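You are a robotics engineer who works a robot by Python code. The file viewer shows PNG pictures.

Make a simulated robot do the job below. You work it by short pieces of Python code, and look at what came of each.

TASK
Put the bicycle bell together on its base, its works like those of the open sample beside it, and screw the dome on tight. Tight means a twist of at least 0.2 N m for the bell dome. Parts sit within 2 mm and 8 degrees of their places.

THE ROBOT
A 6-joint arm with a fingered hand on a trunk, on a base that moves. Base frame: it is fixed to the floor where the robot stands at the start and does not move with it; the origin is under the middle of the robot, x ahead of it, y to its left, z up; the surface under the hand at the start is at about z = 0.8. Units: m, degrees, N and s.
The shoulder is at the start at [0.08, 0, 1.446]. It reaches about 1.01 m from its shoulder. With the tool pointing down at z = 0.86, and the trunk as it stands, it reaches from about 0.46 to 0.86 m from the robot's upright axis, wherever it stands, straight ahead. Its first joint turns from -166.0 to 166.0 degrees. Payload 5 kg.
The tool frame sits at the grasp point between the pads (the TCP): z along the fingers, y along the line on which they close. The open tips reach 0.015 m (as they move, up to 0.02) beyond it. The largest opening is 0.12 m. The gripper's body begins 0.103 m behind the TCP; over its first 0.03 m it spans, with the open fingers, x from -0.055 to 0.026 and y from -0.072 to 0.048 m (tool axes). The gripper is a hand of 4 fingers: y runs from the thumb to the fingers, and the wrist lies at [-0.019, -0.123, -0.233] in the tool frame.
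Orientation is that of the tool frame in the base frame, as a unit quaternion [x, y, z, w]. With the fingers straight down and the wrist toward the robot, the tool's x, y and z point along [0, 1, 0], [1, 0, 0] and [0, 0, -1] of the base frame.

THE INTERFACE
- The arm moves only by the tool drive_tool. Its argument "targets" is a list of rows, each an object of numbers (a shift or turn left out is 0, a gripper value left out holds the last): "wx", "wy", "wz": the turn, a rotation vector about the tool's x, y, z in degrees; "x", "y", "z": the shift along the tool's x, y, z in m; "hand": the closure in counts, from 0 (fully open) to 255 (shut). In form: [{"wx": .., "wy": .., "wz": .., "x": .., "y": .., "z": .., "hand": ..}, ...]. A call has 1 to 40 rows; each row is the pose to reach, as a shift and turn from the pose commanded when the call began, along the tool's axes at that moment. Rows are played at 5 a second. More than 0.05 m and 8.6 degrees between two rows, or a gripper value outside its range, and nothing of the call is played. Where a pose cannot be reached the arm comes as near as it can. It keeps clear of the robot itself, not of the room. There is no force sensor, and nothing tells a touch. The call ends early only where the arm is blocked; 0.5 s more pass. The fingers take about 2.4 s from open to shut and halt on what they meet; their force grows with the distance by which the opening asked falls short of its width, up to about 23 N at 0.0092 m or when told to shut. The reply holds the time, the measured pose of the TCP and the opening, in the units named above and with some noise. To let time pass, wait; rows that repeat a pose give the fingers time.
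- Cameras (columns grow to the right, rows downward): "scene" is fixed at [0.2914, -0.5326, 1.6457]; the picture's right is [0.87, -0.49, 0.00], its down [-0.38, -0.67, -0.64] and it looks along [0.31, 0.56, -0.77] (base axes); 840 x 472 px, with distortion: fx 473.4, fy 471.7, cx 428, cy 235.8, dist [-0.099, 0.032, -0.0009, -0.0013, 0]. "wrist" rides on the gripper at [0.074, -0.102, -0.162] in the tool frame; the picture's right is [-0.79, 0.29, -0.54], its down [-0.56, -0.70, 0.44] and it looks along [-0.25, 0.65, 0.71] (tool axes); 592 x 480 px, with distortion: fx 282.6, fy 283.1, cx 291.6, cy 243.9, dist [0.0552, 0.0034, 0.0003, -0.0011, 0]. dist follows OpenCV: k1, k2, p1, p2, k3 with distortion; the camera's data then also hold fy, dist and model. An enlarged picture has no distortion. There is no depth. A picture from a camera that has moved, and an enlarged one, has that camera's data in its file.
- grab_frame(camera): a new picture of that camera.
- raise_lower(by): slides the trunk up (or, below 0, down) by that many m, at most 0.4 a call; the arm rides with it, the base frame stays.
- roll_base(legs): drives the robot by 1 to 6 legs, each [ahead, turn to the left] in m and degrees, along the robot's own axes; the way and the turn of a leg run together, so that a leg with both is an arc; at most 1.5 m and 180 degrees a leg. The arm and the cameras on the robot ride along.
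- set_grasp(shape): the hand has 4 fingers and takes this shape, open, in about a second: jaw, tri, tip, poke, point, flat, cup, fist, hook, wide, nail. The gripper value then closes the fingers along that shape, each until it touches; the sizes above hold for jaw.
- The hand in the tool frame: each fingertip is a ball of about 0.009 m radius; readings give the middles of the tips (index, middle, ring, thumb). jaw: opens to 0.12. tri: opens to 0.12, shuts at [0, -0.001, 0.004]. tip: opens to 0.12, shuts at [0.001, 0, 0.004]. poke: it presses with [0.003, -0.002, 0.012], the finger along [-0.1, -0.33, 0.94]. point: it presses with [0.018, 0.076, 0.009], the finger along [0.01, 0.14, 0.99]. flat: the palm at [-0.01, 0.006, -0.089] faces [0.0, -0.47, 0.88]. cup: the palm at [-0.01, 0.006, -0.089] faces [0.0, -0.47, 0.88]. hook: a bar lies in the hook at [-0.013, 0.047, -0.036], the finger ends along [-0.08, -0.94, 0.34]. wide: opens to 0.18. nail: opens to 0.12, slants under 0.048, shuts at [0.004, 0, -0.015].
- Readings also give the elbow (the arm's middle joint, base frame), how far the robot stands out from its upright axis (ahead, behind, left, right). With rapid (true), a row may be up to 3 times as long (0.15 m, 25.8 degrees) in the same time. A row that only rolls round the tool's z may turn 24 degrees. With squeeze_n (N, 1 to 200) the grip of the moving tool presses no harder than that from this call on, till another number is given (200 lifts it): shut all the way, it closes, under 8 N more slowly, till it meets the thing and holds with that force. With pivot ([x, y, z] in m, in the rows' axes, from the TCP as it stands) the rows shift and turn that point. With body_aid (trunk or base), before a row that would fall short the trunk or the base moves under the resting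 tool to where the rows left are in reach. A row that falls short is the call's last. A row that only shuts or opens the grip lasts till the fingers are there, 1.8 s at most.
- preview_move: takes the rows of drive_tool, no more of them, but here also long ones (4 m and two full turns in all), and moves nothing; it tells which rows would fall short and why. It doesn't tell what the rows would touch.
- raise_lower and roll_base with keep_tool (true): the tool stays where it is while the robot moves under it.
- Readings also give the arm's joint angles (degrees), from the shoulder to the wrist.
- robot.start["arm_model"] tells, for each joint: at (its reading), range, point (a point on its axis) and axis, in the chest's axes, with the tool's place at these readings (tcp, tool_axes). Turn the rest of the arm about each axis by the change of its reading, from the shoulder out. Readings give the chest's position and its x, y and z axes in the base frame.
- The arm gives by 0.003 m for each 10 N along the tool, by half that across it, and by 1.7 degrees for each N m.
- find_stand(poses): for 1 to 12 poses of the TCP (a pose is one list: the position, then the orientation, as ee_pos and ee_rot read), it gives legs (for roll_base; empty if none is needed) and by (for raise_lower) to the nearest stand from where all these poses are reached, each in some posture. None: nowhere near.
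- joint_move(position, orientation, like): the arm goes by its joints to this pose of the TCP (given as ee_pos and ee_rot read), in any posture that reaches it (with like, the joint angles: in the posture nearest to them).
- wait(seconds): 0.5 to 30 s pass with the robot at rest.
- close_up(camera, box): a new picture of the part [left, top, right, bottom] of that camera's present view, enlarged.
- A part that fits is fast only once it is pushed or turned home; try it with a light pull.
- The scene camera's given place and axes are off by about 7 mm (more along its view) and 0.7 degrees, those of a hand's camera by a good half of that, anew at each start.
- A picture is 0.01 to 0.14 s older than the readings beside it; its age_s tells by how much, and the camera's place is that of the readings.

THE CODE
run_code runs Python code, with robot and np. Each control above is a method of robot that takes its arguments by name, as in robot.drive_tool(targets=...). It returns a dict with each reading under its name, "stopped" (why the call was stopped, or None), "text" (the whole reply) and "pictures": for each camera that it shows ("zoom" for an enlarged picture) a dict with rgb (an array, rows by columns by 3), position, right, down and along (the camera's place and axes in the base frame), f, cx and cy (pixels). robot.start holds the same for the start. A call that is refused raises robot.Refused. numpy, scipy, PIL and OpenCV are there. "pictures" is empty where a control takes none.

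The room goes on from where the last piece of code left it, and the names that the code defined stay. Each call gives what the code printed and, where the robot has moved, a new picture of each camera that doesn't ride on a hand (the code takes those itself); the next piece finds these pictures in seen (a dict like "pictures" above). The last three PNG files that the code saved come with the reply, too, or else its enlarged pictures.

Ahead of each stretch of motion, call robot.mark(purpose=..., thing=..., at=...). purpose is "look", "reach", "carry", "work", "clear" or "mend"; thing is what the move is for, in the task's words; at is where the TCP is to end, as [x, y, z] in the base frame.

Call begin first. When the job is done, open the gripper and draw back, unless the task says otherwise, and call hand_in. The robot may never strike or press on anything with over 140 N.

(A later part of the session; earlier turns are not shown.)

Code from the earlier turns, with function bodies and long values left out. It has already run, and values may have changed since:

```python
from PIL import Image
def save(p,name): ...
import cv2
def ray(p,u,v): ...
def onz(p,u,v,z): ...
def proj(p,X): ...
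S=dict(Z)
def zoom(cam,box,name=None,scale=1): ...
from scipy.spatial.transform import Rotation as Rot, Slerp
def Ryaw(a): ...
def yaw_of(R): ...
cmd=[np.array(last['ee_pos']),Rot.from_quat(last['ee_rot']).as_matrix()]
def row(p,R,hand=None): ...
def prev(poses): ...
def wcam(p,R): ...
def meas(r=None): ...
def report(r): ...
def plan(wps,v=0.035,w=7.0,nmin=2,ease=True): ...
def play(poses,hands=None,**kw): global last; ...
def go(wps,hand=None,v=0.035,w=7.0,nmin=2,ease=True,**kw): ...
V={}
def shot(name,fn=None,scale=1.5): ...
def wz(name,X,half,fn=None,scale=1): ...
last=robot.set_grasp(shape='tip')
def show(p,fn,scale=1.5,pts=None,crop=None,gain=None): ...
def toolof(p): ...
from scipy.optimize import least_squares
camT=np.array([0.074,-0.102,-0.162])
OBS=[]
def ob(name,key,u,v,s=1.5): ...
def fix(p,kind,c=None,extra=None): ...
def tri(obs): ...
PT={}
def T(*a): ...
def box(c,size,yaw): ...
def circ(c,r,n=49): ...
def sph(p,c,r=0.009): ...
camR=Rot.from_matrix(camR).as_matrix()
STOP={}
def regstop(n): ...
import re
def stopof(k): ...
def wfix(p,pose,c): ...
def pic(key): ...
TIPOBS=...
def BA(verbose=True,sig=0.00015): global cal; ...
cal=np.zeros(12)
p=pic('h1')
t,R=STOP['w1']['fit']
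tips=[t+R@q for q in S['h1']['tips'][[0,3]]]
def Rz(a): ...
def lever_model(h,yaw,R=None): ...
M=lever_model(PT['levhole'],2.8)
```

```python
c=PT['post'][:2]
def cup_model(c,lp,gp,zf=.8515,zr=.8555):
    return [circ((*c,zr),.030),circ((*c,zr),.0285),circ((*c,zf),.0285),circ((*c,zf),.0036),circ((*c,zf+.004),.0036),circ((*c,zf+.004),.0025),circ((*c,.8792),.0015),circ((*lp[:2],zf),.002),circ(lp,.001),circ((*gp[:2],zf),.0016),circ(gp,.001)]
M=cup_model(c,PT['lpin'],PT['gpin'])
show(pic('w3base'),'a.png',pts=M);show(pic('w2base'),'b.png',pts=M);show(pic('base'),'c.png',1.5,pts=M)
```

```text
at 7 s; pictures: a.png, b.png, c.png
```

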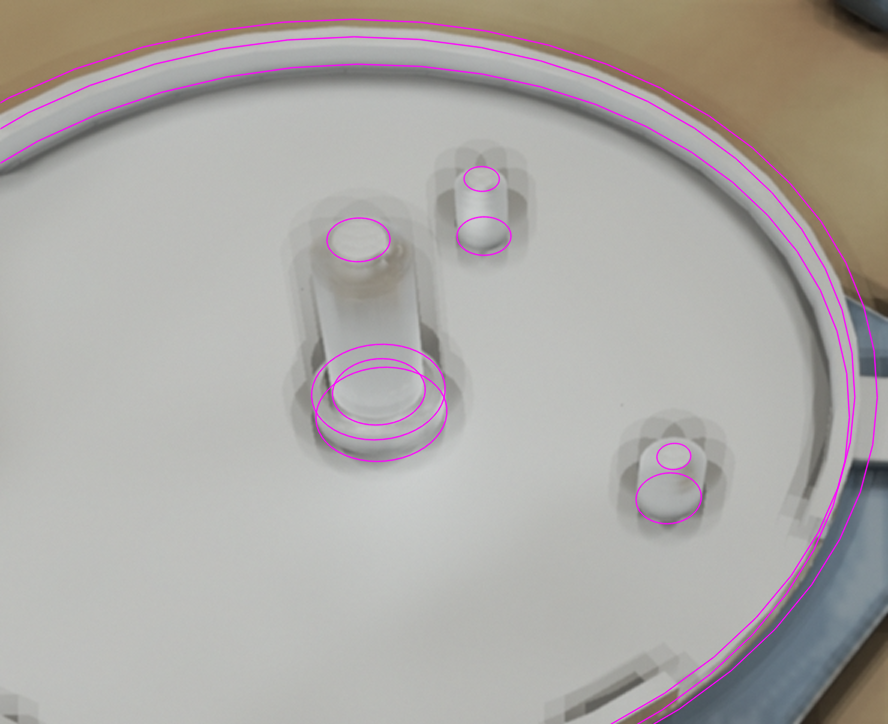

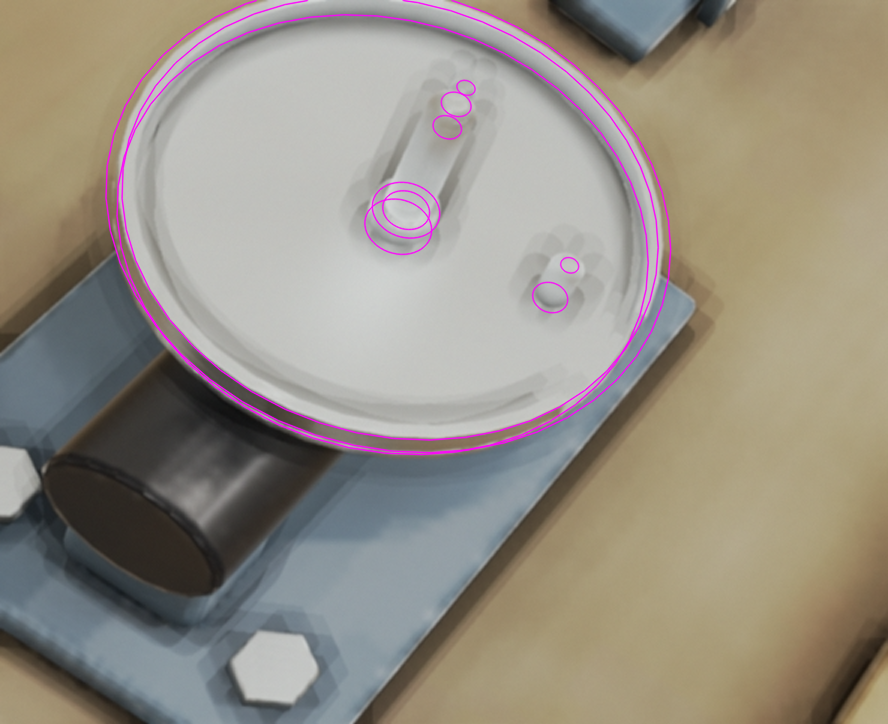

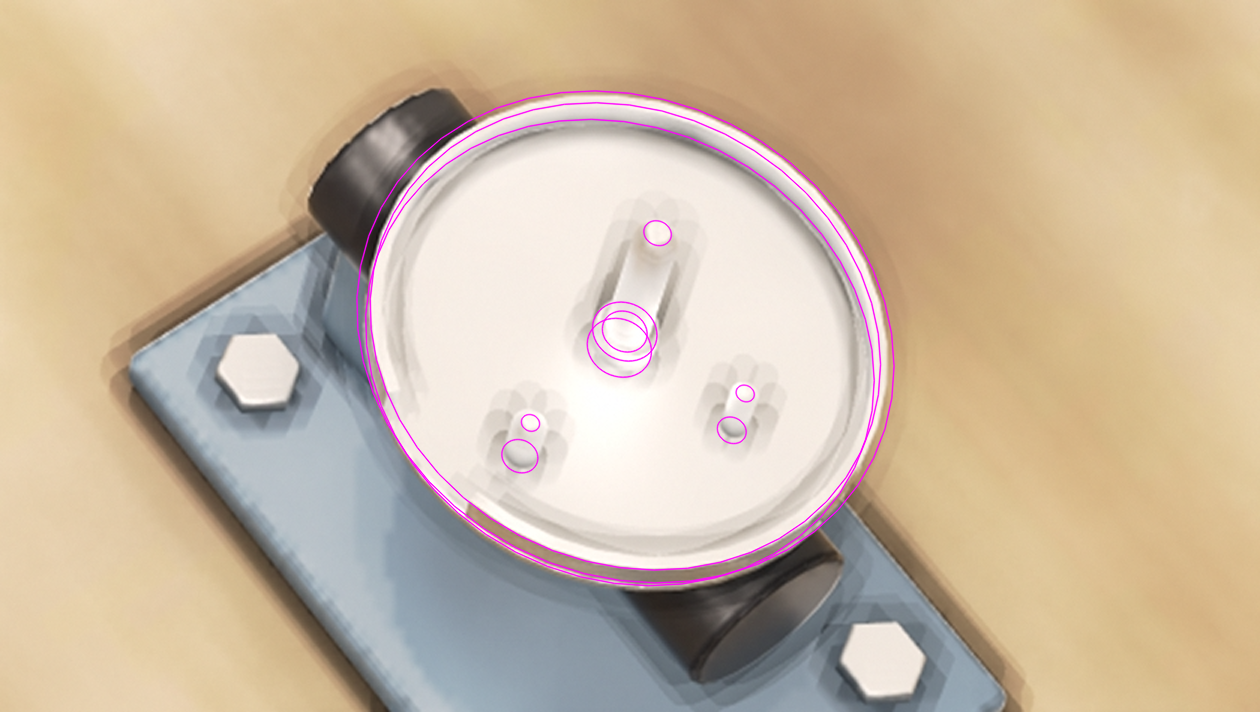

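```python
h=PT['slpin'].copy(); h[2]=.8563
def lever_model(h,yaw,R=None):
    R=Rz(yaw) if R is None else R
    L=box((-.027,0,.003),(.008,.0135,.0115),0)+[circ((0,0,0),.0023),circ((0,0,0),.0046),circ((0,0,-.0035),.0046)]
    L+=[np.array([(-.023,.003,-.0006),(-.0035,.003,-.0006)]),np.array([(-.023,-.003,-.0006),(-.0035,-.003,-.0006)]),np.array([(.0035,.0025,-.0008),(.0195,.0071,-.0008),(.0208,0,-.0008),(.0195,-.0071,-.0008),(.0035,-.0025,-.0008)])]
    return [h+l@R.T for l in L]
sg=PT['spost']+PT['gpin']-PT['post']; print(sg, np.degrees(np.arctan2(*(PT['gpin']-PT['lpin'])[[1,0]])),np.linalg.norm((PT['gpin']-PT['lpin'])[:2]),np.linalg.norm((PT['gpin']-PT['post'])[:2]))
M=lever_model(h,-22)+[circ((*sg[:2],.8615),.0115),circ((*sg[:2],.8615),.0018),circ((*PT['spost'][:2],.8705),.006),circ((*PT['spost'][:2],.8705),.003),circ((*PT['spost'][:2],.862),.006),circ((*PT['spost'][:2],.8565),.029)]
show(pic('w3samp'),'a.png',pts=M);show(pic('w2samp'),'b.png',pts=M);show(pic('samp'),'c.png',1.5,pts=M)
```

```text
[ 0.6788 -0.4073  0.8597] -22.086433387677342 0.02430999453164691 0.015160999142971933
at 7 s; pictures: a.png, b.png, c.png
```

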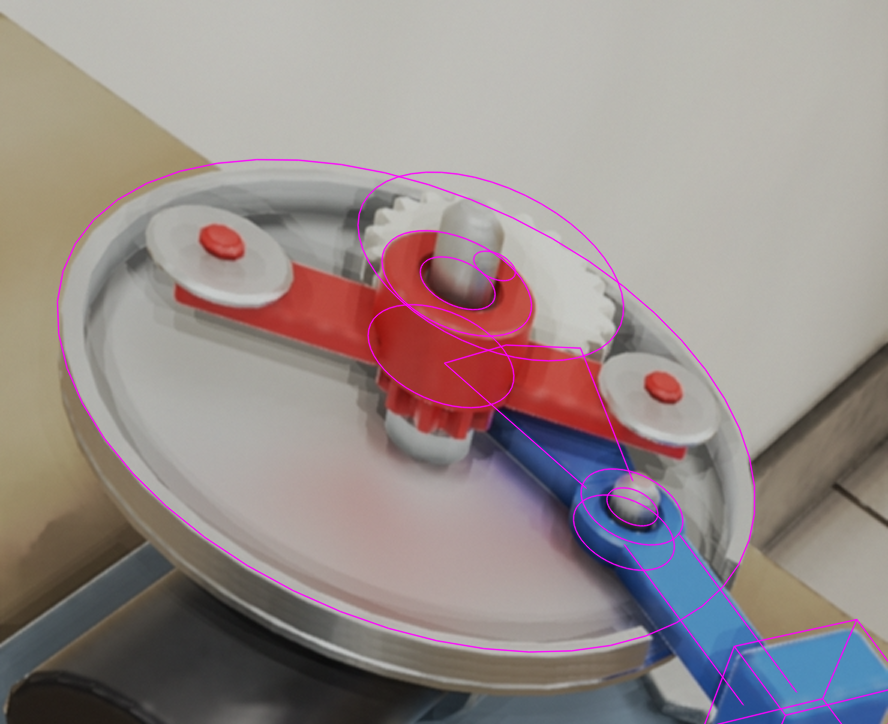

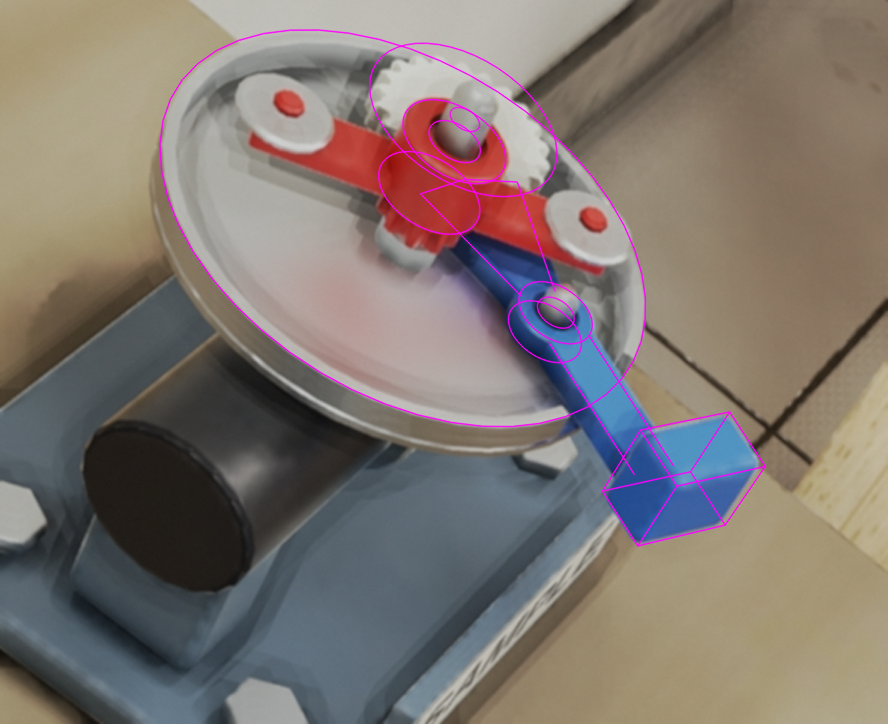

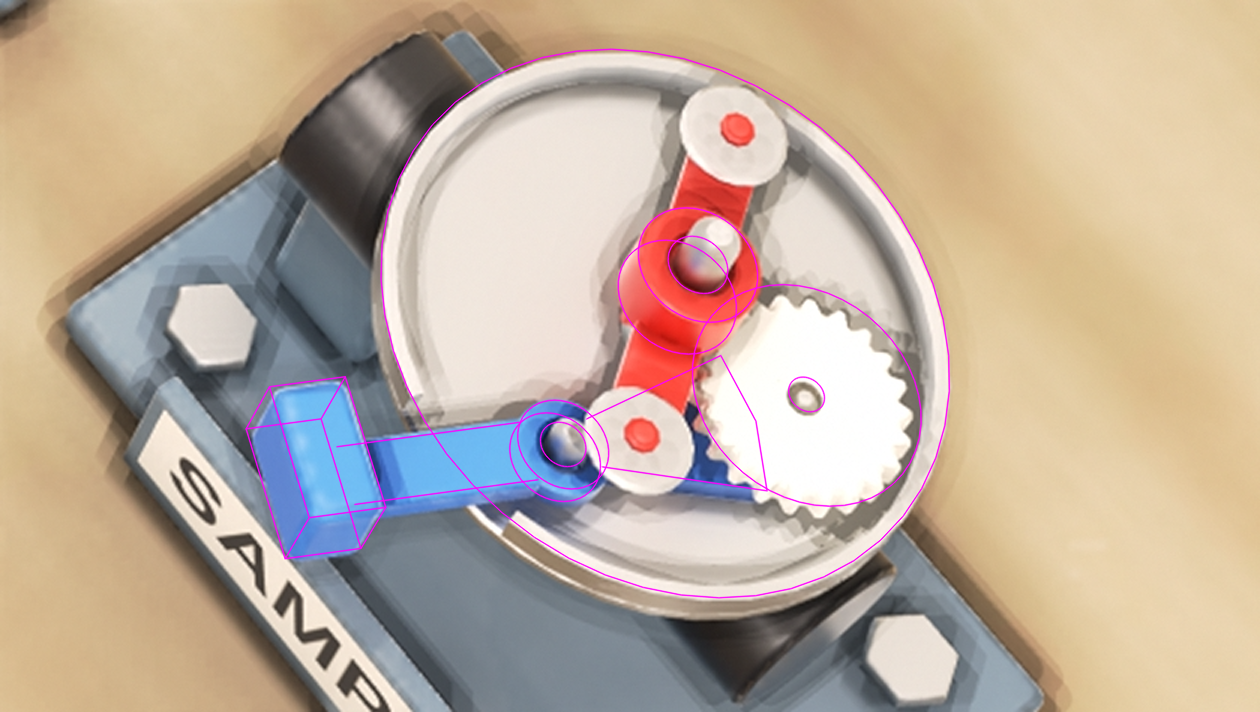

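```python
NS=[3]
def stop(zooms=(),full=None):
    NS[0]+=1; n='w%d'%NS[0]; shot(n,full); regstop(n)
    a,b=STOP[n]['a'],STOP[n]['b']
    STOP[n]['fit']=((a[0]+b[0])/2,Rot.from_matrix([a[1],b[1]]).mean().as_matrix())
    for nm,X,half,fn in zooms:
        p=pic(n); u,v=proj(p,X)[0]; hx,hy=half,half*480/592
        u=min(max(u,hx),592-hx); v=min(max(v,hy),480-hy)
        V[n+nm]=zoom('wrist',[u-hx,v-hy,u+hx,v+hy],fn,1.5)
    t,R=STOP[n]['fit']; print(n,t,'yaw %.2f'%yaw_of(R),'minus cmd',((t-cmd[0])*1e3).round(1),Rot.from_matrix(R@cmd[1].T).as_rotvec(degrees=True).round(2),'tips',STOP[n]['tips'][[0,3]].tolist())
    return n
r=go([((.5083,-.3317,.8278),Ryaw(-87.2))],hand=185,v=0.015)
n=stop([('lev',PT['levhole']-[.012,0,0],55,None),('gear',PT['gearhole'],45,None),('base',PT['post']-[0,0,.02],60,None),('samp',PT['spost']-[0.005,0,.015],60,None),('red',PT['redhole'],60,None)])
t,R=STOP[n]['fit']; tips=[t+R@q for q in STOP[n]['tips'][[0,3]]]
p=pic(n+'lev'); show(p,'a.png',pts=lever_model(PT['levhole'],2.8)+[sph(p,c) for c in tips]); show(pic(n+'samp'),'b.png'); show(pic(n+'base'),'c.png')
```

```text
t 8.1 stopped None pos [ 0.5091 -0.3307  0.8262] yaw -87.4 err mm [ 0.8  1.  -1.6] rot err [ 0.23 -0.22 -0.16] open 0.0311
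w4 [ 0.5079 -0.3313  0.8264] yaw -87.33 minus cmd [-0.4  0.4 -1.4] [ 0.24 -0.21 -0.13] tips [[0.0001, 0.026, 0.0056], [0.0, -0.0266, 0.0038]]
at 8 s; pictures: scene, a.png, b.png, c.png
```

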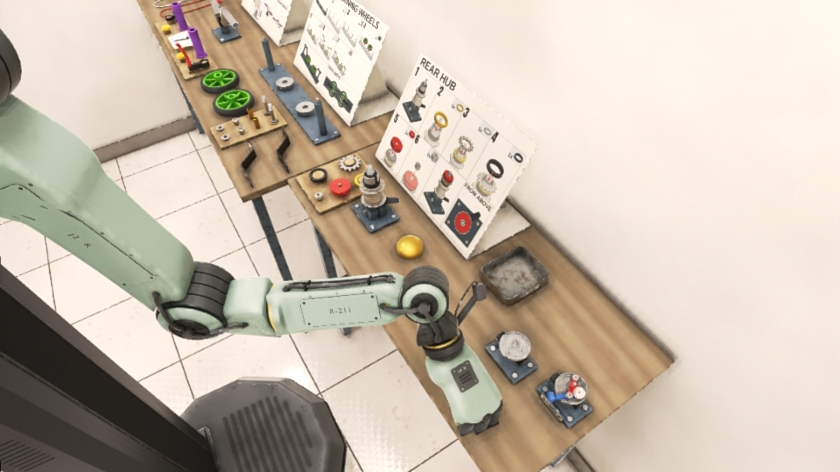

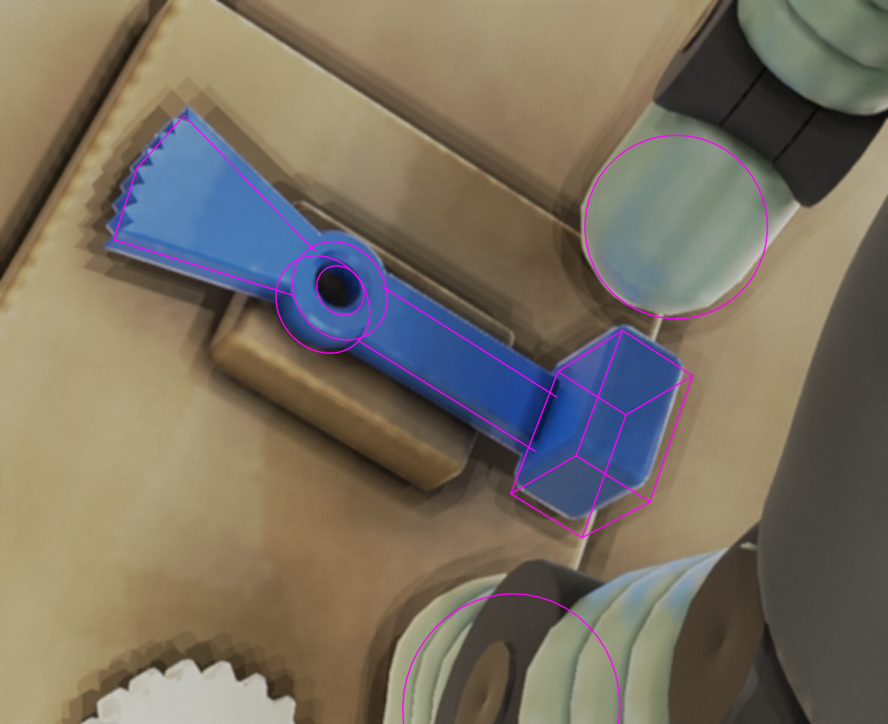

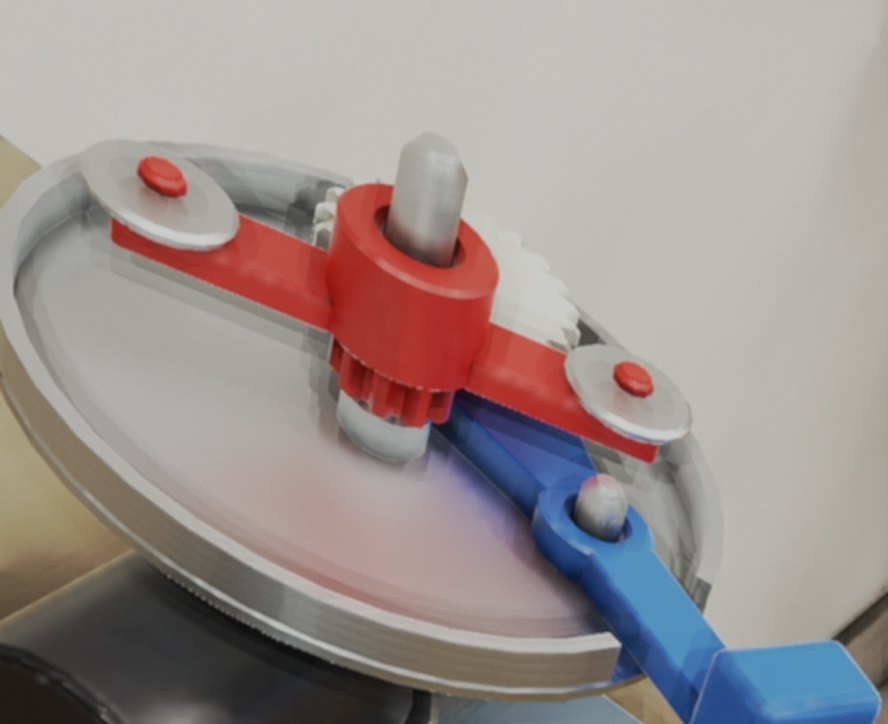

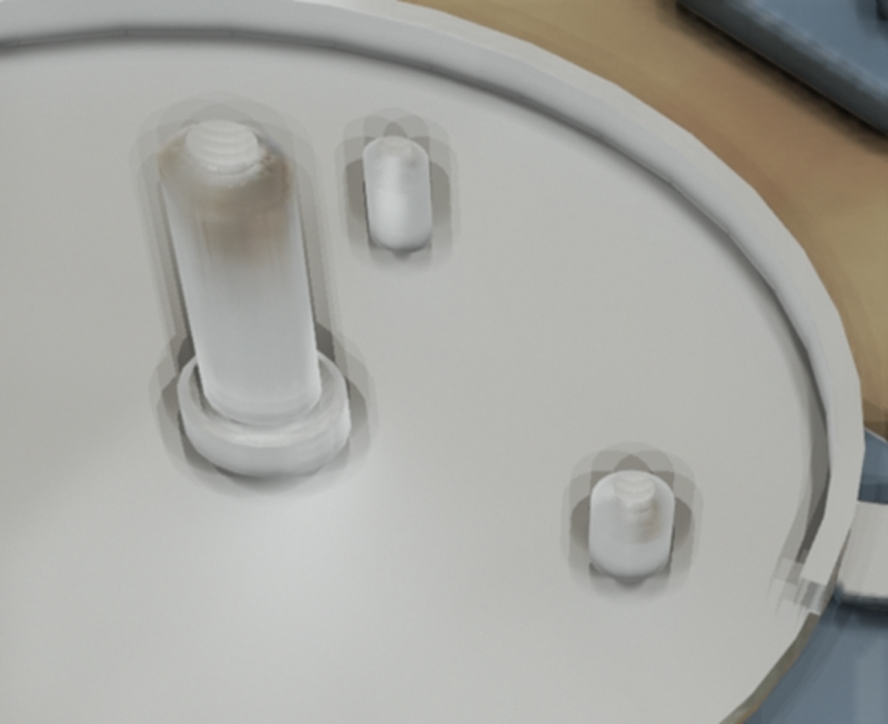

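```python
for a in [('levhole','w4lev',341,279),('sriv1','w4samp',164,172),('sriv2','w4samp',635,376),('spost','w4samp',436,139),('slpin','w4samp',607,481),('post','w4base',222,145),('lpin','w4base',635,489),('gpin','w4base',396,147)]: ob(*a)
TIPOBS.append(('w4','w4lev',0,672,222,.7))
BA();
t,R=STOP['w4']['fit']; pad=PT['levhole']+Rz(2.8)@[-.027,0,.003]; print('pad in tool',R.T@(pad-t))
show(pic('w4gear'),'a.png',pts=[PT['gearhole']]);show(pic('w4red'),'b.png',pts=[PT['redhole'],PT['riv1'],PT['riv2']])
```

```text
cal mm/deg [ 3.4 -3.8 -7.4] [0.03 0.77 0.01] [ 2.6  2.7 -4.5] [ 0.07 -0.16  0.1 ] cost 61.624371113535084
boltNL [ 0.6154 -0.2435  0.8087] [0.6 0.8 1.3] [0.02, 0.06, 0.06]
gearhole [ 0.5269 -0.2829  0.8256] [0.5 0.7 1.2] [0.09, 0.11, 0.11, 0.19]
gpin [ 0.6413 -0.2903  0.8604] [0.5 0.9 1.1] [0.05, 0.08, 0.04]
levhole [ 0.5358 -0.3304  0.8198] [0.5 0.9 1.2] [0.13, 0.11, 0.19, 0.16]
lpin [ 0.6187 -0.2812  0.8595] [0.5 0.8 1.1] [0.08, 0.22, 0.2, 0.02]
post [ 0.6363 -0.276   0.8789] [0.5 0.8 1. ] [0.04, 0.26, 0.1, 0.14]
redhole [ 0.5237 -0.235   0.8316] [0.5 0.6 1.2] [0.02, 0.04, 0.04]
riv1 [ 0.5418 -0.234   0.8276] [0.5 0.7 1.2] [0.03, 0.06, 0.06]
riv2 [ 0.5059 -0.2362  0.8275] [0.6 0.6 1.2] [0.03, 0.02, 0.04]
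slpin [ 0.6562 -0.3988  0.8594] [0.6 1.2 1.2] [0.21, 0.29, 0.1, 0.26]
spost [ 0.674  -0.3936  0.8786] [0.7 1.2 1.2] [0.3, 0.5, 0.18, 0.38]
sriv1 [ 0.689  -0.3841  0.8667] [0.7 1.2 1.2] [0.25, 0.32, 0.09, 0.26]
sriv2 [ 0.659  -0.4038  0.8668] [0.6 1.2 1.2] [0.22, 0.36, 0.12, 0.31]
tips [ 1.3 -0.7 -0.8  1.4 -0.7 -0.6 -0.6 -0.5  0.3 -0.5  0.4  0.5]
w1 [ 0.5811 -0.1009  0.9797] fit-cam [ 0.1  1.  -0.7] [ 0.07 -0.1  -0.03] fit-read [ 0.7 -0.7 -0.1] [0.03 0.03 0.1 ]
w2 [ 0.5298 -0.2504  0.9311] fit-cam [-0.8 -0.7  0.6] [-0.04 -0.02 -0.06] fit-read [-1.5 -0.9 -0.4] [-0.13  0.02 -0.01]
w3 [ 0.5133 -0.3319  0.8669] fit-cam [1.5 0.  0.2] [-0.02 -0.08 -0.03] fit-read [-0.   0.1  0. ] [0.02 0.07 0.03]
w4 [ 0.5078 -0.3307  0.8266] fit-cam [ 1.2  1.2 -0. ] [ 0.06  0.01 -0.02] fit-read [-1.3 -0.   0.4] [0.07 0.04 0.05]
pad in tool [0.0009 0.001  0.0038]
at 8 s; pictures: a.png, b.png
```

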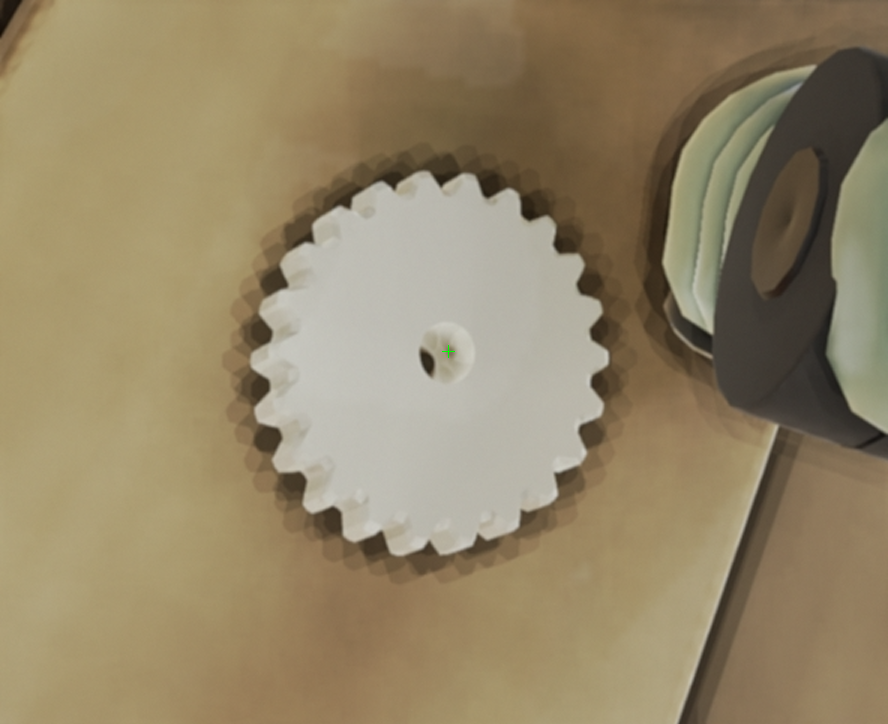

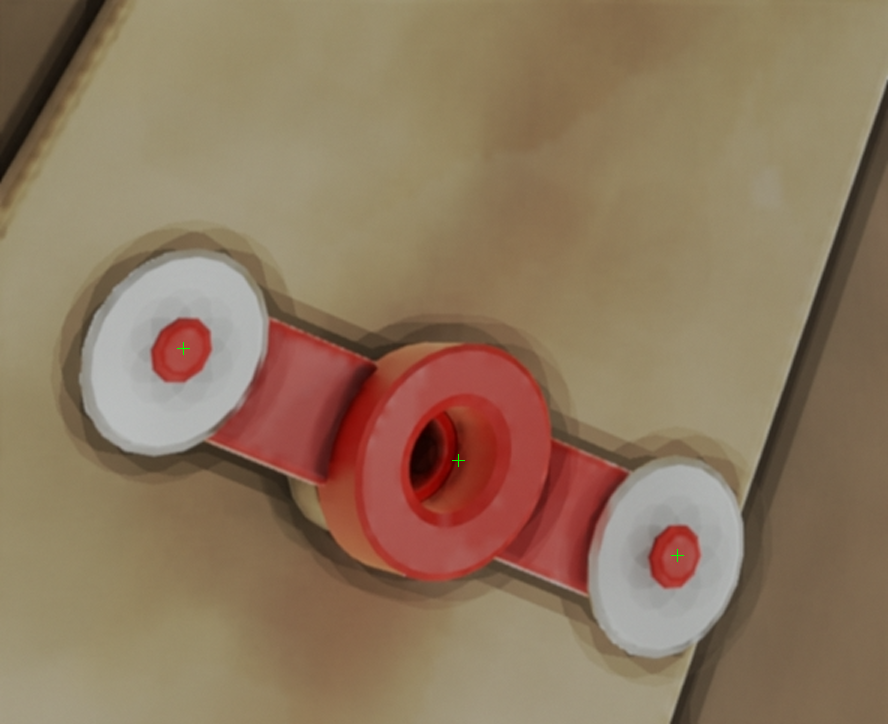

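```python
p1=cmd[0]+cmd[1]@[.0005,.0009,-.0004]
r=play([(p1,cmd[1]),(p1,cmd[1])],hands=[195,255],squeeze_n=12)
print(r['text'])
n=stop([('lev',PT['levhole']-[.012,0,0],55,None),('gear',PT['gearhole'],45,None),('base',PT['post']-[0,0,.02],60,None)])
t,R=STOP[n]['fit']; tips=[t+R@q for q in STOP[n]['tips'][[0,3]]]
p=pic(n+'lev'); show(p,'a.png',pts=lever_model(PT['levhole'],2.8)+[sph(p,c) for c in tips]); show(pic(n+'base'),'b.png');show(pic(n+'gear'),'c.png')
```

```text
t 9.9 stopped None pos [ 0.5097 -0.3314  0.8264] yaw -87.4 err mm [ 0.9  1.2 -1.8] rot err [ 0.23 -0.22 -0.16] open 0.0112
clock: 9.9
ee_pos: [0.5097, -0.3314, 0.8264]
ee_rot: [1.0, 0.023, 0.002, -0.002]
opening: 0.0112
shape: tip
fingertips: [[0.0034, 0.0123, 0.0058], [-0.0119, -0.0036, -0.0615], [-0.0323, -0.0081, -0.0714], [0.0003, -0.0149, 0.0039]]
joint angles: [27.6, 10.5, 0.0, 87.4, -31.7, -78.9, 60.8]
elbow: [0.178, -0.052, 1.0557]
joints allow a turn about the tool's z of: [100.0, -180.0]
trunk travel left (down, up): [-0.725, 0.115]
robot x, y, heading: [0.0006, -0.0, -0.2]
stands out: [0.593, 0.296, 0.338, 0.384]
chest position: [0.0, -0.0011, 1.4457]
chest axes: [[1.0, 0.0, 0.0], [0.0, 1.0, 0.0001], [0.0, -0.0001, 1.0]]
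w5 [ 0.5093 -0.3319  0.8267] yaw -87.33 minus cmd [ 0.5  0.7 -1.5] [ 0.22 -0.21 -0.13] tips [[0.0034, 0.0123, 0.0058], [0.0003, -0.0149, 0.0039]]
at 10 s; pictures: scene, a.png, b.png, c.png
```

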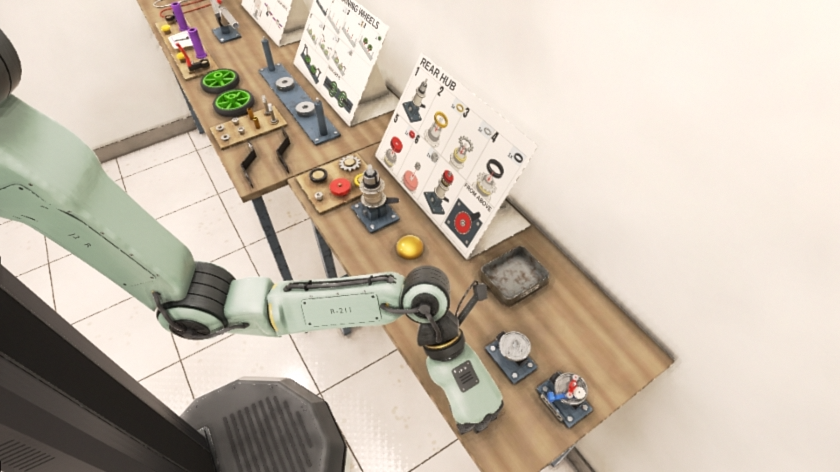

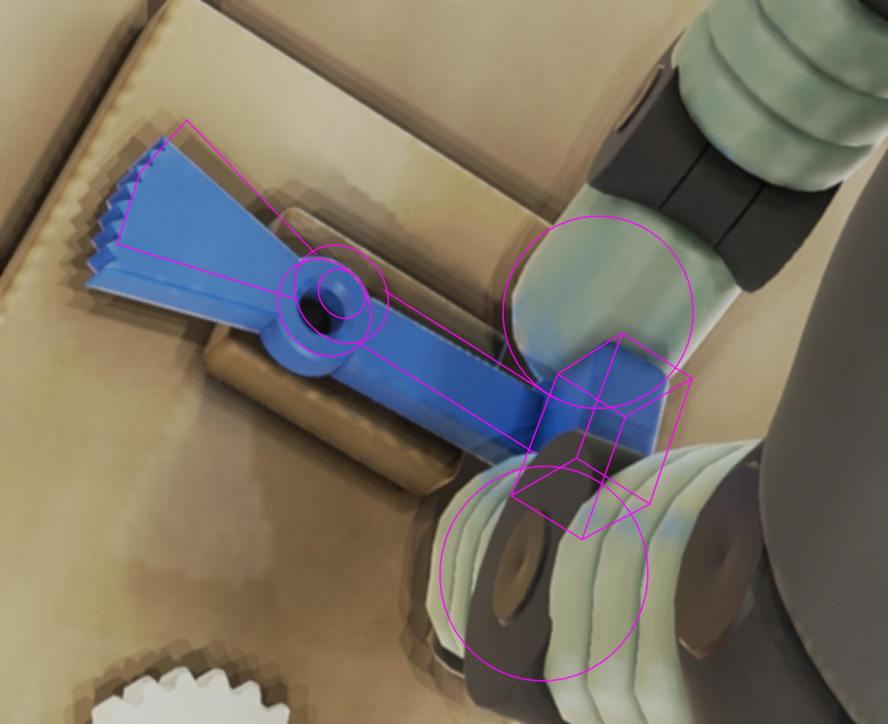

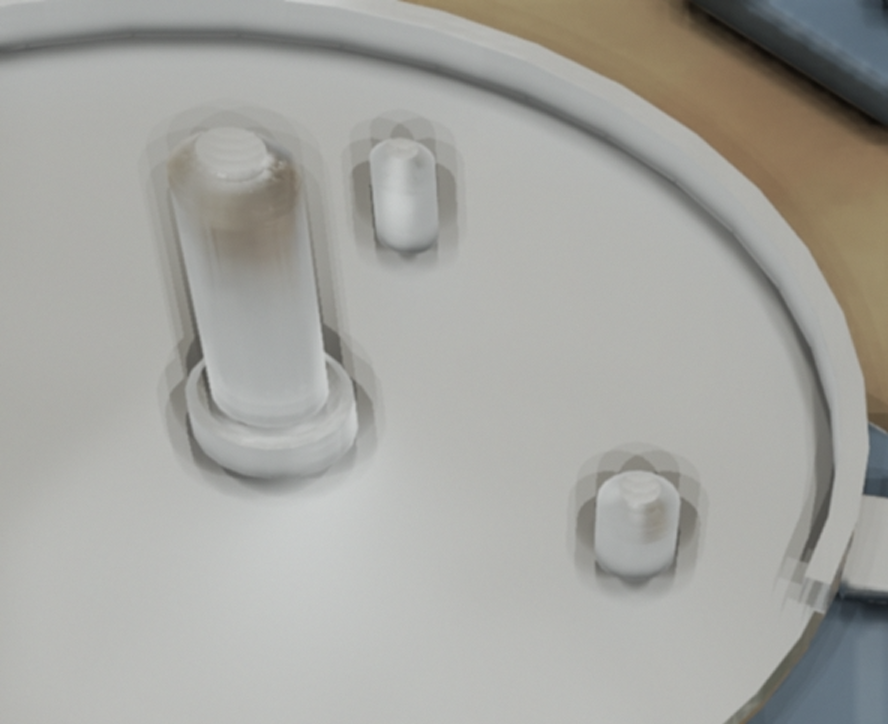

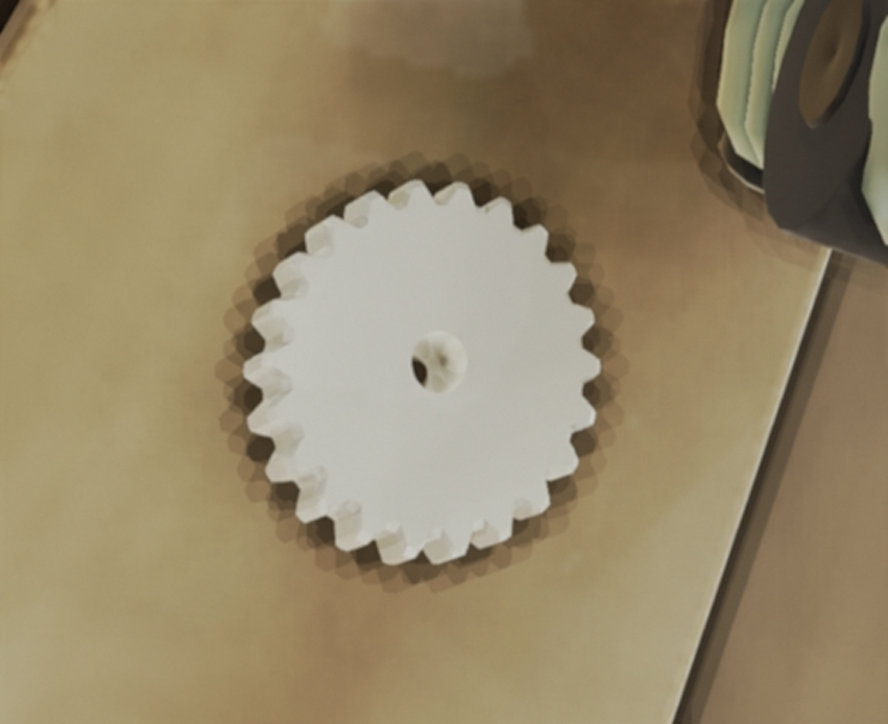

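```python
from scipy.spatial import ConvexHull
from scipy import ndimage as ndi
def contour_pts(score,thr,up=3,minarea=200,step=4):
    s=cv2.resize(score.astype(np.float32),None,fx=up,fy=up,interpolation=cv2.INTER_CUBIC)
    cs,_=cv2.findContours((s>thr).astype('uint8'),cv2.RETR_EXTERNAL,cv2.CHAIN_APPROX_NONE)
    c=max(cs,key=cv2.contourArea)[:,0].astype(float)
    return ((c+.5)/up-.5)[::step]
def blue(p):
    a=cv2.GaussianBlur(np.asarray(p['rgb']).astype(np.float32),(0,0),0.7); return (a[...,2]-a[...,0])/(a.sum(2)+30)
def sdf_hull(P2,q):
    h=ConvexHull(P2); v=P2[h.vertices]; a=v; b=np.roll(v,-1,0); ab=b-a
    t=np.clip(((q[:,None]-a)*ab).sum(2)/(ab**2).sum(1),0,1); d=np.linalg.norm(q[:,None]-a-t[...,None]*ab,axis=2).min(1)
    ins=((q@h.equations[:,:2].T+h.equations[:,2])<0).all(1); return np.where(ins,-d,d)
SPH=np.array([[np.cos(a)*np.cos(b),np.sin(a)*np.cos(b),np.sin(b)] for a in np.arange(0,6.28,.5236) for b in (-1.05,-.52,0,.52,1.05)]+[[0,0,1],[0,0,-1]])
def lever_pieces(d):
    rh,th,aw,az0,az1,sr,sa,sw,sz0,sz1,px,pl,pw,pz0,pz1,pr=d
    hub=np.vstack([circ((0,0,0),rh,25),circ((0,0,-th),rh,25)])
    arm=np.array([(x,y,z) for x in(-2,px) for y in(-aw,aw) for z in(az0,az1)])
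    aa=np.radians(np.linspace(-sa,sa,7)); s2=[(sr*np.cos(a),sr*np.sin(a)) for a in aa]+[(3,sw),(3,-sw)]
    sec=np.array([(x,y,z) for x,y in s2 for z in(sz0,sz1)])
    pad=np.vstack([np.array([x,y,z])+pr*SPH for x in(px-pl+pr,px+pl-pr) for y in(-pw+pr,pw-pr) for z in(pz0+pr,pz1-pr)])
    return [q*1e-3 for q in (hub,arm,sec,pad)]
def sil_res(p,q,pieces,t,R):
    D=np.linalg.norm(t-p['position'])
    return np.min([sdf_hull(proj(p,t+P_@R.T),q) for P_ in pieces],0)*D/p['f']*1e3
CT={k:contour_pts(blue(V[k] if k in V else S[k]),0.03,step=10) for k in ['lev','w2lev','w3lev','w4lev','w5lev']}
q=CT['w3lev']*1.5; CT['w3lev']=CT['w3lev'][~((q[:,0]>635)&(q[:,1]>425))]
d0=np.array([4.6,3.5,3,-3.3,-.6,20.6,20,2.5,-3.3,-.8,-27,4,6.75,-3,8.7,1.2])
def res(x):
    out=[]
    for i,k in enumerate(['lev','w2lev','w3lev','w4lev']):
        p=pic(k); off=x[17+2*i]*p['right']+x[18+2*i]*p['down']
        out+=list(sil_res(p,CT[k],lever_pieces(x[:16]),PT['levhole']+off*1e-3,Rz(x[16]))/.1)
    return np.array(out+list((x[:16]-d0)/1.)+list(x[17:]/.1))
s=least_squares(res,np.concatenate([d0,[2.8],np.zeros(8)]),loss='soft_l1',diff_step=None,max_nfev=25); print(s.x.round(2),np.sqrt(np.mean(s.fun**2))*.1)
LD=s.x[:16]
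def showfit(key,pieces,t,R,q,fn,scale=1.5,extra=()):
    p=pic(key); im=cv2.resize(np.asarray(p['rgb']).astype('uint8'),None,fx=scale,fy=scale,interpolation=cv2.INTER_CUBIC)
    for P_ in pieces:
        u=proj(p,t+P_@R.T); u=u[ConvexHull(u).vertices]; cv2.polylines(im,[(((u+.5)*scale-.5)*16).round().astype(np.int32)],True,(255,0,255),1,cv2.LINE_AA,4)
    for X in extra:
        u=proj(p,X); cv2.polylines(im,[(((u+.5)*scale-.5)*16).round().astype(np.int32)],False,(255,255,0),1,cv2.LINE_AA,4)
    if q is not None:
        for u in q: cv2.circle(im,tuple(((u+.5)*scale-.5).round().astype(int).tolist()),1,(0,255,0),-1)
    Image.fromarray(im).save(fn)
showfit('w4lev',lever_pieces(LD),PT['levhole'],Rz(s.x[16]),CT['w4lev'],'a.png')
showfit('w5lev',[],PT['levhole'],Rz(s.x[16]),CT['w5lev'],'b.png')
```

```text
[  5.05   3.32   3.45  -3.65   0.31  20.55  20.03   3.    -3.57   0.4  -26.9    3.97   6.91  -3.67   9.43   1.49   3.58  -0.05   0.06  -0.13  -0.03
  -0.26   0.06  -0.32   0.11] 0.10500079575605002
at 10 s; pictures: a.png, b.png
```

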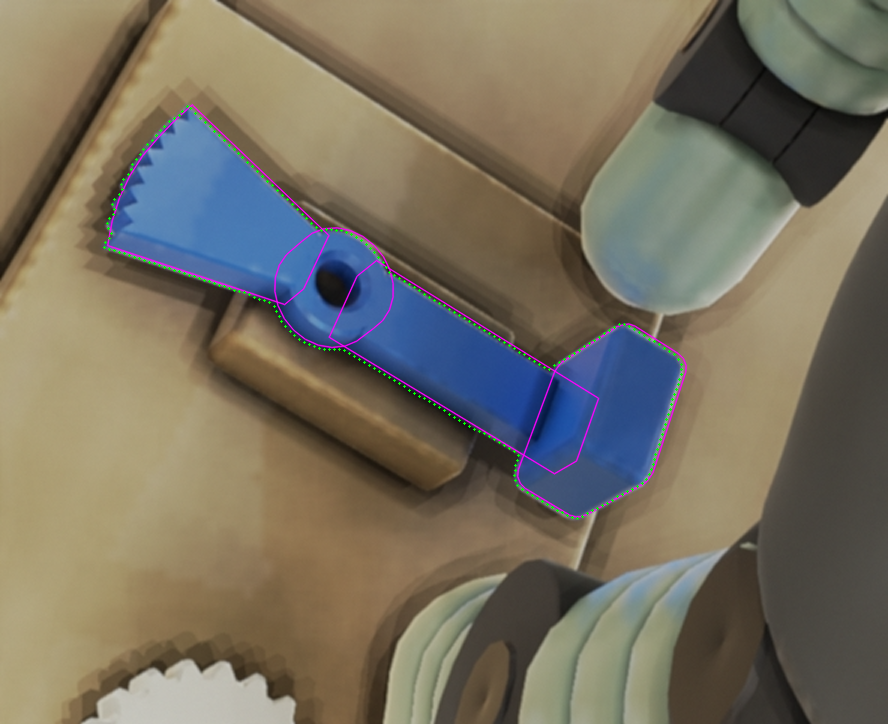

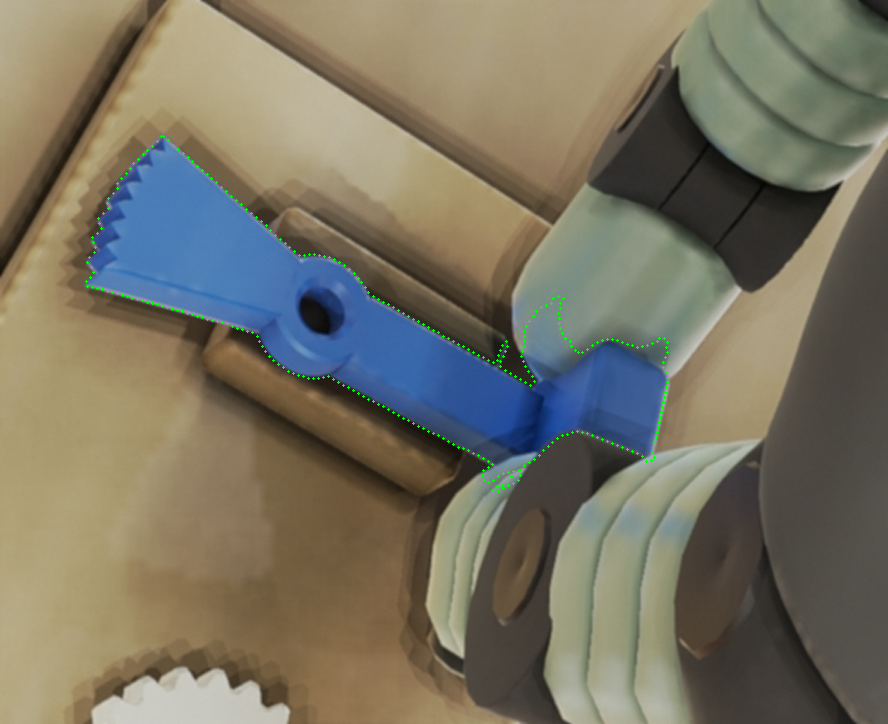

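```python
for a in [('gearhole','w4gear',447,353),('gearhole','w5gear',439,362),('post','w5base',231,153),('lpin','w5base',640,489),('gpin','w5base',403,149),('redhole','w4red',457,461),('riv1','w4red',182,350),('riv2','w4red',676,557)]: ob(*a)
BA(False);
def holepts(p,c,rad=22,frac=.5):
    a=cv2.GaussianBlur(np.asarray(p['rgb']).astype(np.float32),(0,0),0.6); sc=a[...,2]-a[...,0]
    u,v=int(c[0]),int(c[1]); sub=sc[v-rad:v+rad,u-rad:u+rad]; thr=sub.min()+22
    return contour_pts(-sub,-thr,step=4)+[u-rad,v-rad]
def lens_res(p,q,t,R,r=2.3,z0=-.3,z1=-3.3):
    D=np.linalg.norm(t-p['position'])
    return np.max([sdf_hull(proj(p,t+circ((0,0,z*1e-3),r*1e-3,33)@R.T),q) for z in(z0,z1)],0)*D/p['f']*1e3
CT={k:contour_pts(blue(V[k] if k in V else S[k]),0.12,step=10) for k in ['lev','w2lev','w3lev','w4lev','w5lev']}
q=CT['w3lev']*1.5; CT['w3lev']=CT['w3lev'][~((q[:,0]>635)&(q[:,1]>425))]
HP={k:holepts(pic(k),proj(pic(k),PT['levhole'])[0],16 if k!='lev' else 26) for k in ['lev','w2lev','w3lev','w4lev']}
def res(x):
    out=[]
    for i,k in enumerate(['lev','w2lev','w3lev','w4lev']):
        p=pic(k); off=x[17+2*i]*p['right']+x[18+2*i]*p['down']
        out+=list(sil_res(p,CT[k],lever_pieces(x[:16]),PT['levhole']+off*1e-3,Rz(x[16]))/.1)
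        out+=list(lens_res(p,HP[k],PT['levhole']+off*1e-3,Rz(x[16]),*x[25:28])/.1)
    return np.array(out+list((x[:16]-d0)/1.)+list(x[17:25]/.1)+list((x[25:]-[2.3,-.3,-3.3])/.5))
s=least_squares(res,np.concatenate([LD,[3.2],np.zeros(8),[2.3,-.3,-3.3]]),loss='soft_l1',max_nfev=25); print(s.x.round(2),np.sqrt(np.mean(s.fun**2))*.1)
LD=s.x[:16]; LH=s.x[25:]; LP=lever_pieces(LD); lyaw=s.x[16]
def fitlever(key,q,hp,t0,R0_,sp=(3,3,3),sr=(20,20,20)):
    p=pic(key)
    def f(x):
        t=t0+x[:3]*1e-3; R=R0_@Rot.from_rotvec(x[3:],degrees=True).as_matrix()
        o=list(sil_res(p,q,LP,t,R)/.1)+list(x[:3]/sp)+list(x[3:]/sr)
        if hp is not None: o+=list(lens_res(p,hp,t,R,*LH)/.1)
        return np.array(o)
    s=least_squares(f,np.zeros(6)+1e-3,loss='soft_l1'); x=s.x
    print('fit',x.round(2),'sd',np.sqrt(np.diag(np.linalg.inv(s.jac.T@s.jac))).round(2),'rms',np.sqrt(np.mean(s.fun**2))*.1)
    return t0+x[:3]*1e-3,R0_@Rot.from_rotvec(x[3:],degrees=True).as_matrix()
q=CT['w5lev']; u=q*1.5; q5=q[(u[:,0]<480)|((u[:,0]>612)&(u[:,1]<450)&(u[:,1]>340))]
hp=holepts(pic('w5lev'),(316/1.5,316/1.5),17)
tl,Rl=fitlever('w5lev',q5,hp,PT['levhole'],Rz(lyaw))
showfit('w5lev',LP,tl,Rl,np.vstack([q5,hp]),'b.png',2,[tl+circ((0,0,z*1e-3),LH[0]*1e-3)@Rl.T for z in LH[1:]])
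t4,R4=fitlever('w4lev',CT['w4lev'],HP['w4lev'],PT['levhole'],Rz(lyaw))
showfit('w4lev',LP,t4,R4,np.vstack([CT['w4lev'],HP['w4lev']]),'a.png',2,[t4+circ((0,0,z*1e-3),LH[0]*1e-3)@R4.T for z in LH[1:]])
```

```text
cal mm/deg [ 3.2 -3.6 -8.5] [ 0.04  0.78 -0.02] [ 2.7  2.8 -4.5] [ 0.1  -0.2   0.13] cost 65.41345498347177
[  4.97   3.09   3.14  -3.6    0.69  20.39  19.77   2.92  -3.08   0.4  -26.89   3.72   6.57  -3.18   9.51   1.06   3.42  -0.14   0.11  -0.26   0.05
  -0.35   0.13  -0.4    0.13   2.1    0.31  -2.57] 0.19785421955745341
fit [ 0.64  3.8   1.98  1.8  -3.6   4.51] sd [0.04 0.12 0.21 0.38 0.3  0.18] rms 0.35416064052997775
fit [ 0.28  0.39 -0.   -0.09 -0.47  0.42] sd [0.03 0.08 0.13 0.27 0.23 0.13] rms 0.07604603749860246
at 10 s; pictures: b.png, a.png
```

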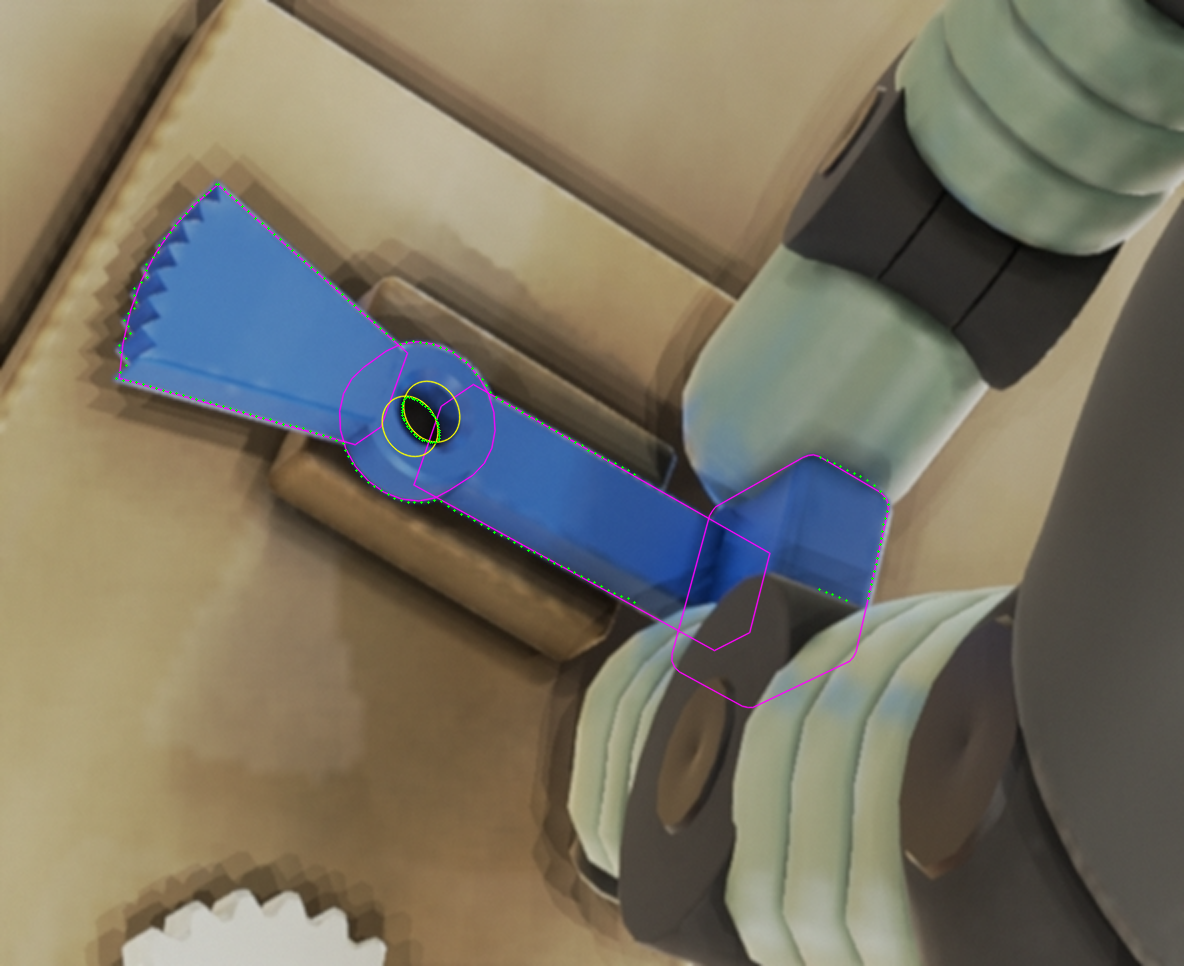

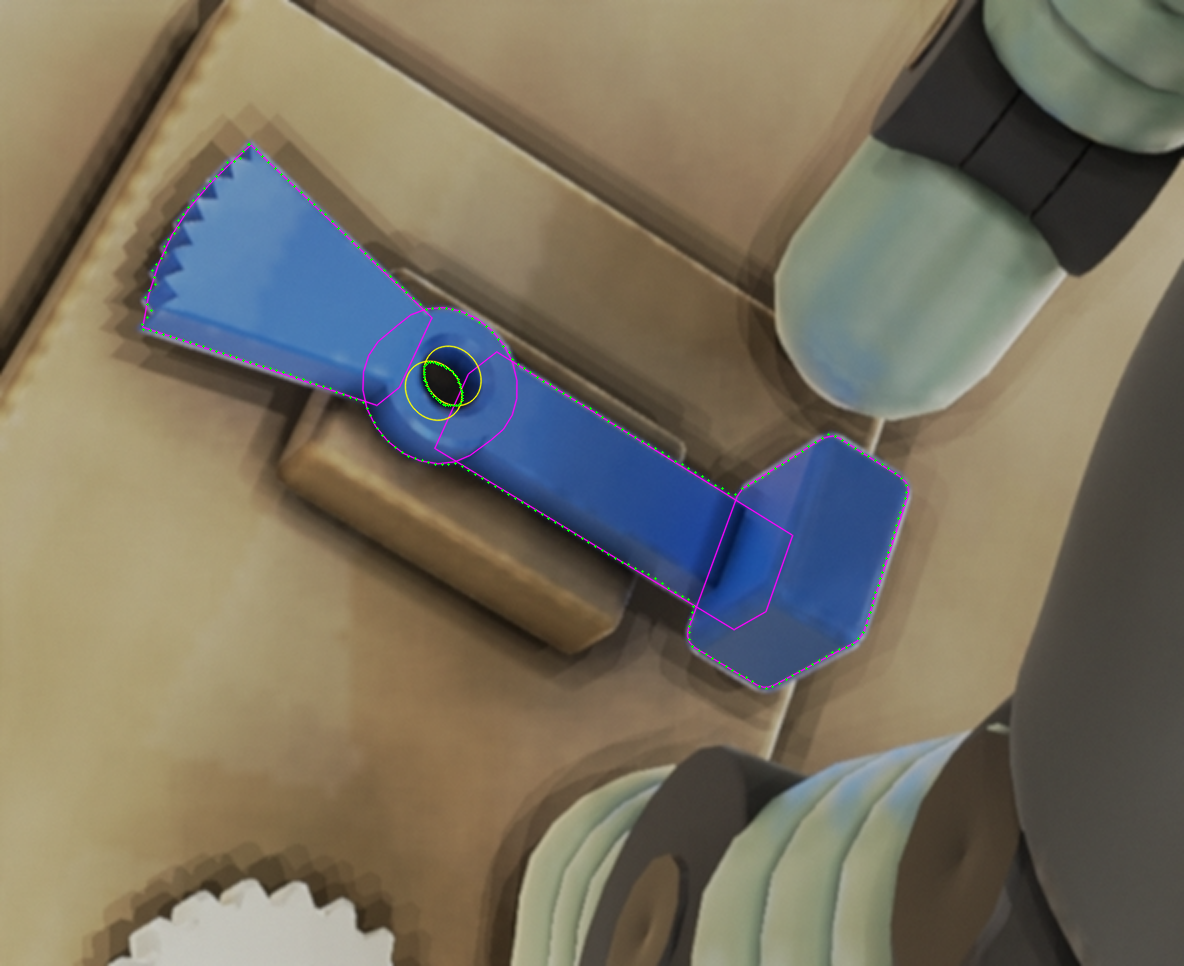

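```python
q5=q[(u[:,0]<480)|((u[:,0]>656)&(u[:,1]<450)&(u[:,1]>380))]
tl,Rl=fitlever('w5lev',q5,hp,PT['levhole'],Rz(lyaw))
tl=tl-(t4-PT['levhole'])*0
t,R=STOP['w5']['fit']; G=(R.T@(tl-t),R.T@Rl); print('in hand',G[0])
def toolfor(t_obj,R_obj,G): R=R_obj@G[1].T; return np.array(t_obj)-R@G[0],R
lp=PT['lpin']; pH,RH=toolfor((lp[0],lp[1],.869),Rz(-22),G); print(pH,yaw_of(RH),RH[:,2])
robot.mark(purpose='carry',thing='lever',at=[float(a) for a in pH-[0,0,.012]])
r=go([(cmd[0]+[0,0,.022],cmd[1]),((.535,-.305,.878),Ryaw(-100)),(pH+[-.012,0,.006],RH),(pH,RH)],v=0.018,w=5)
n=stop([('lev',np.array([lp[0]+.002,lp[1],.865]),62,'a.png')],'b.png')
```

```text
fit [ 0.62  3.79  1.91  1.09 -3.54  4.36] sd [0.04 0.13 0.22 0.45 0.31 0.18] rms 0.0977941200205106
in hand [ 0.0277 -0.0034  0.006 ]
[ 0.5931 -0.2718  0.8766] -117.07253431740052 [-0.0588  0.0099 -0.9982]
t 12.4 stopped None pos [ 0.5938 -0.2715  0.8762] yaw -117.2 err mm [ 0.7  0.3 -0.4] rot err [ 0.02  0.02 -0.08] open 0.0095
w6 [ 0.5941 -0.2717  0.8764] yaw -117.09 minus cmd [ 1.   0.1 -0.2] [ 0.06  0.03 -0.02] tips [[0.0017, 0.012, 0.0049], [0.0003, -0.0149, 0.0039]]
at 12 s; pictures: scene, b.png, a.png
```

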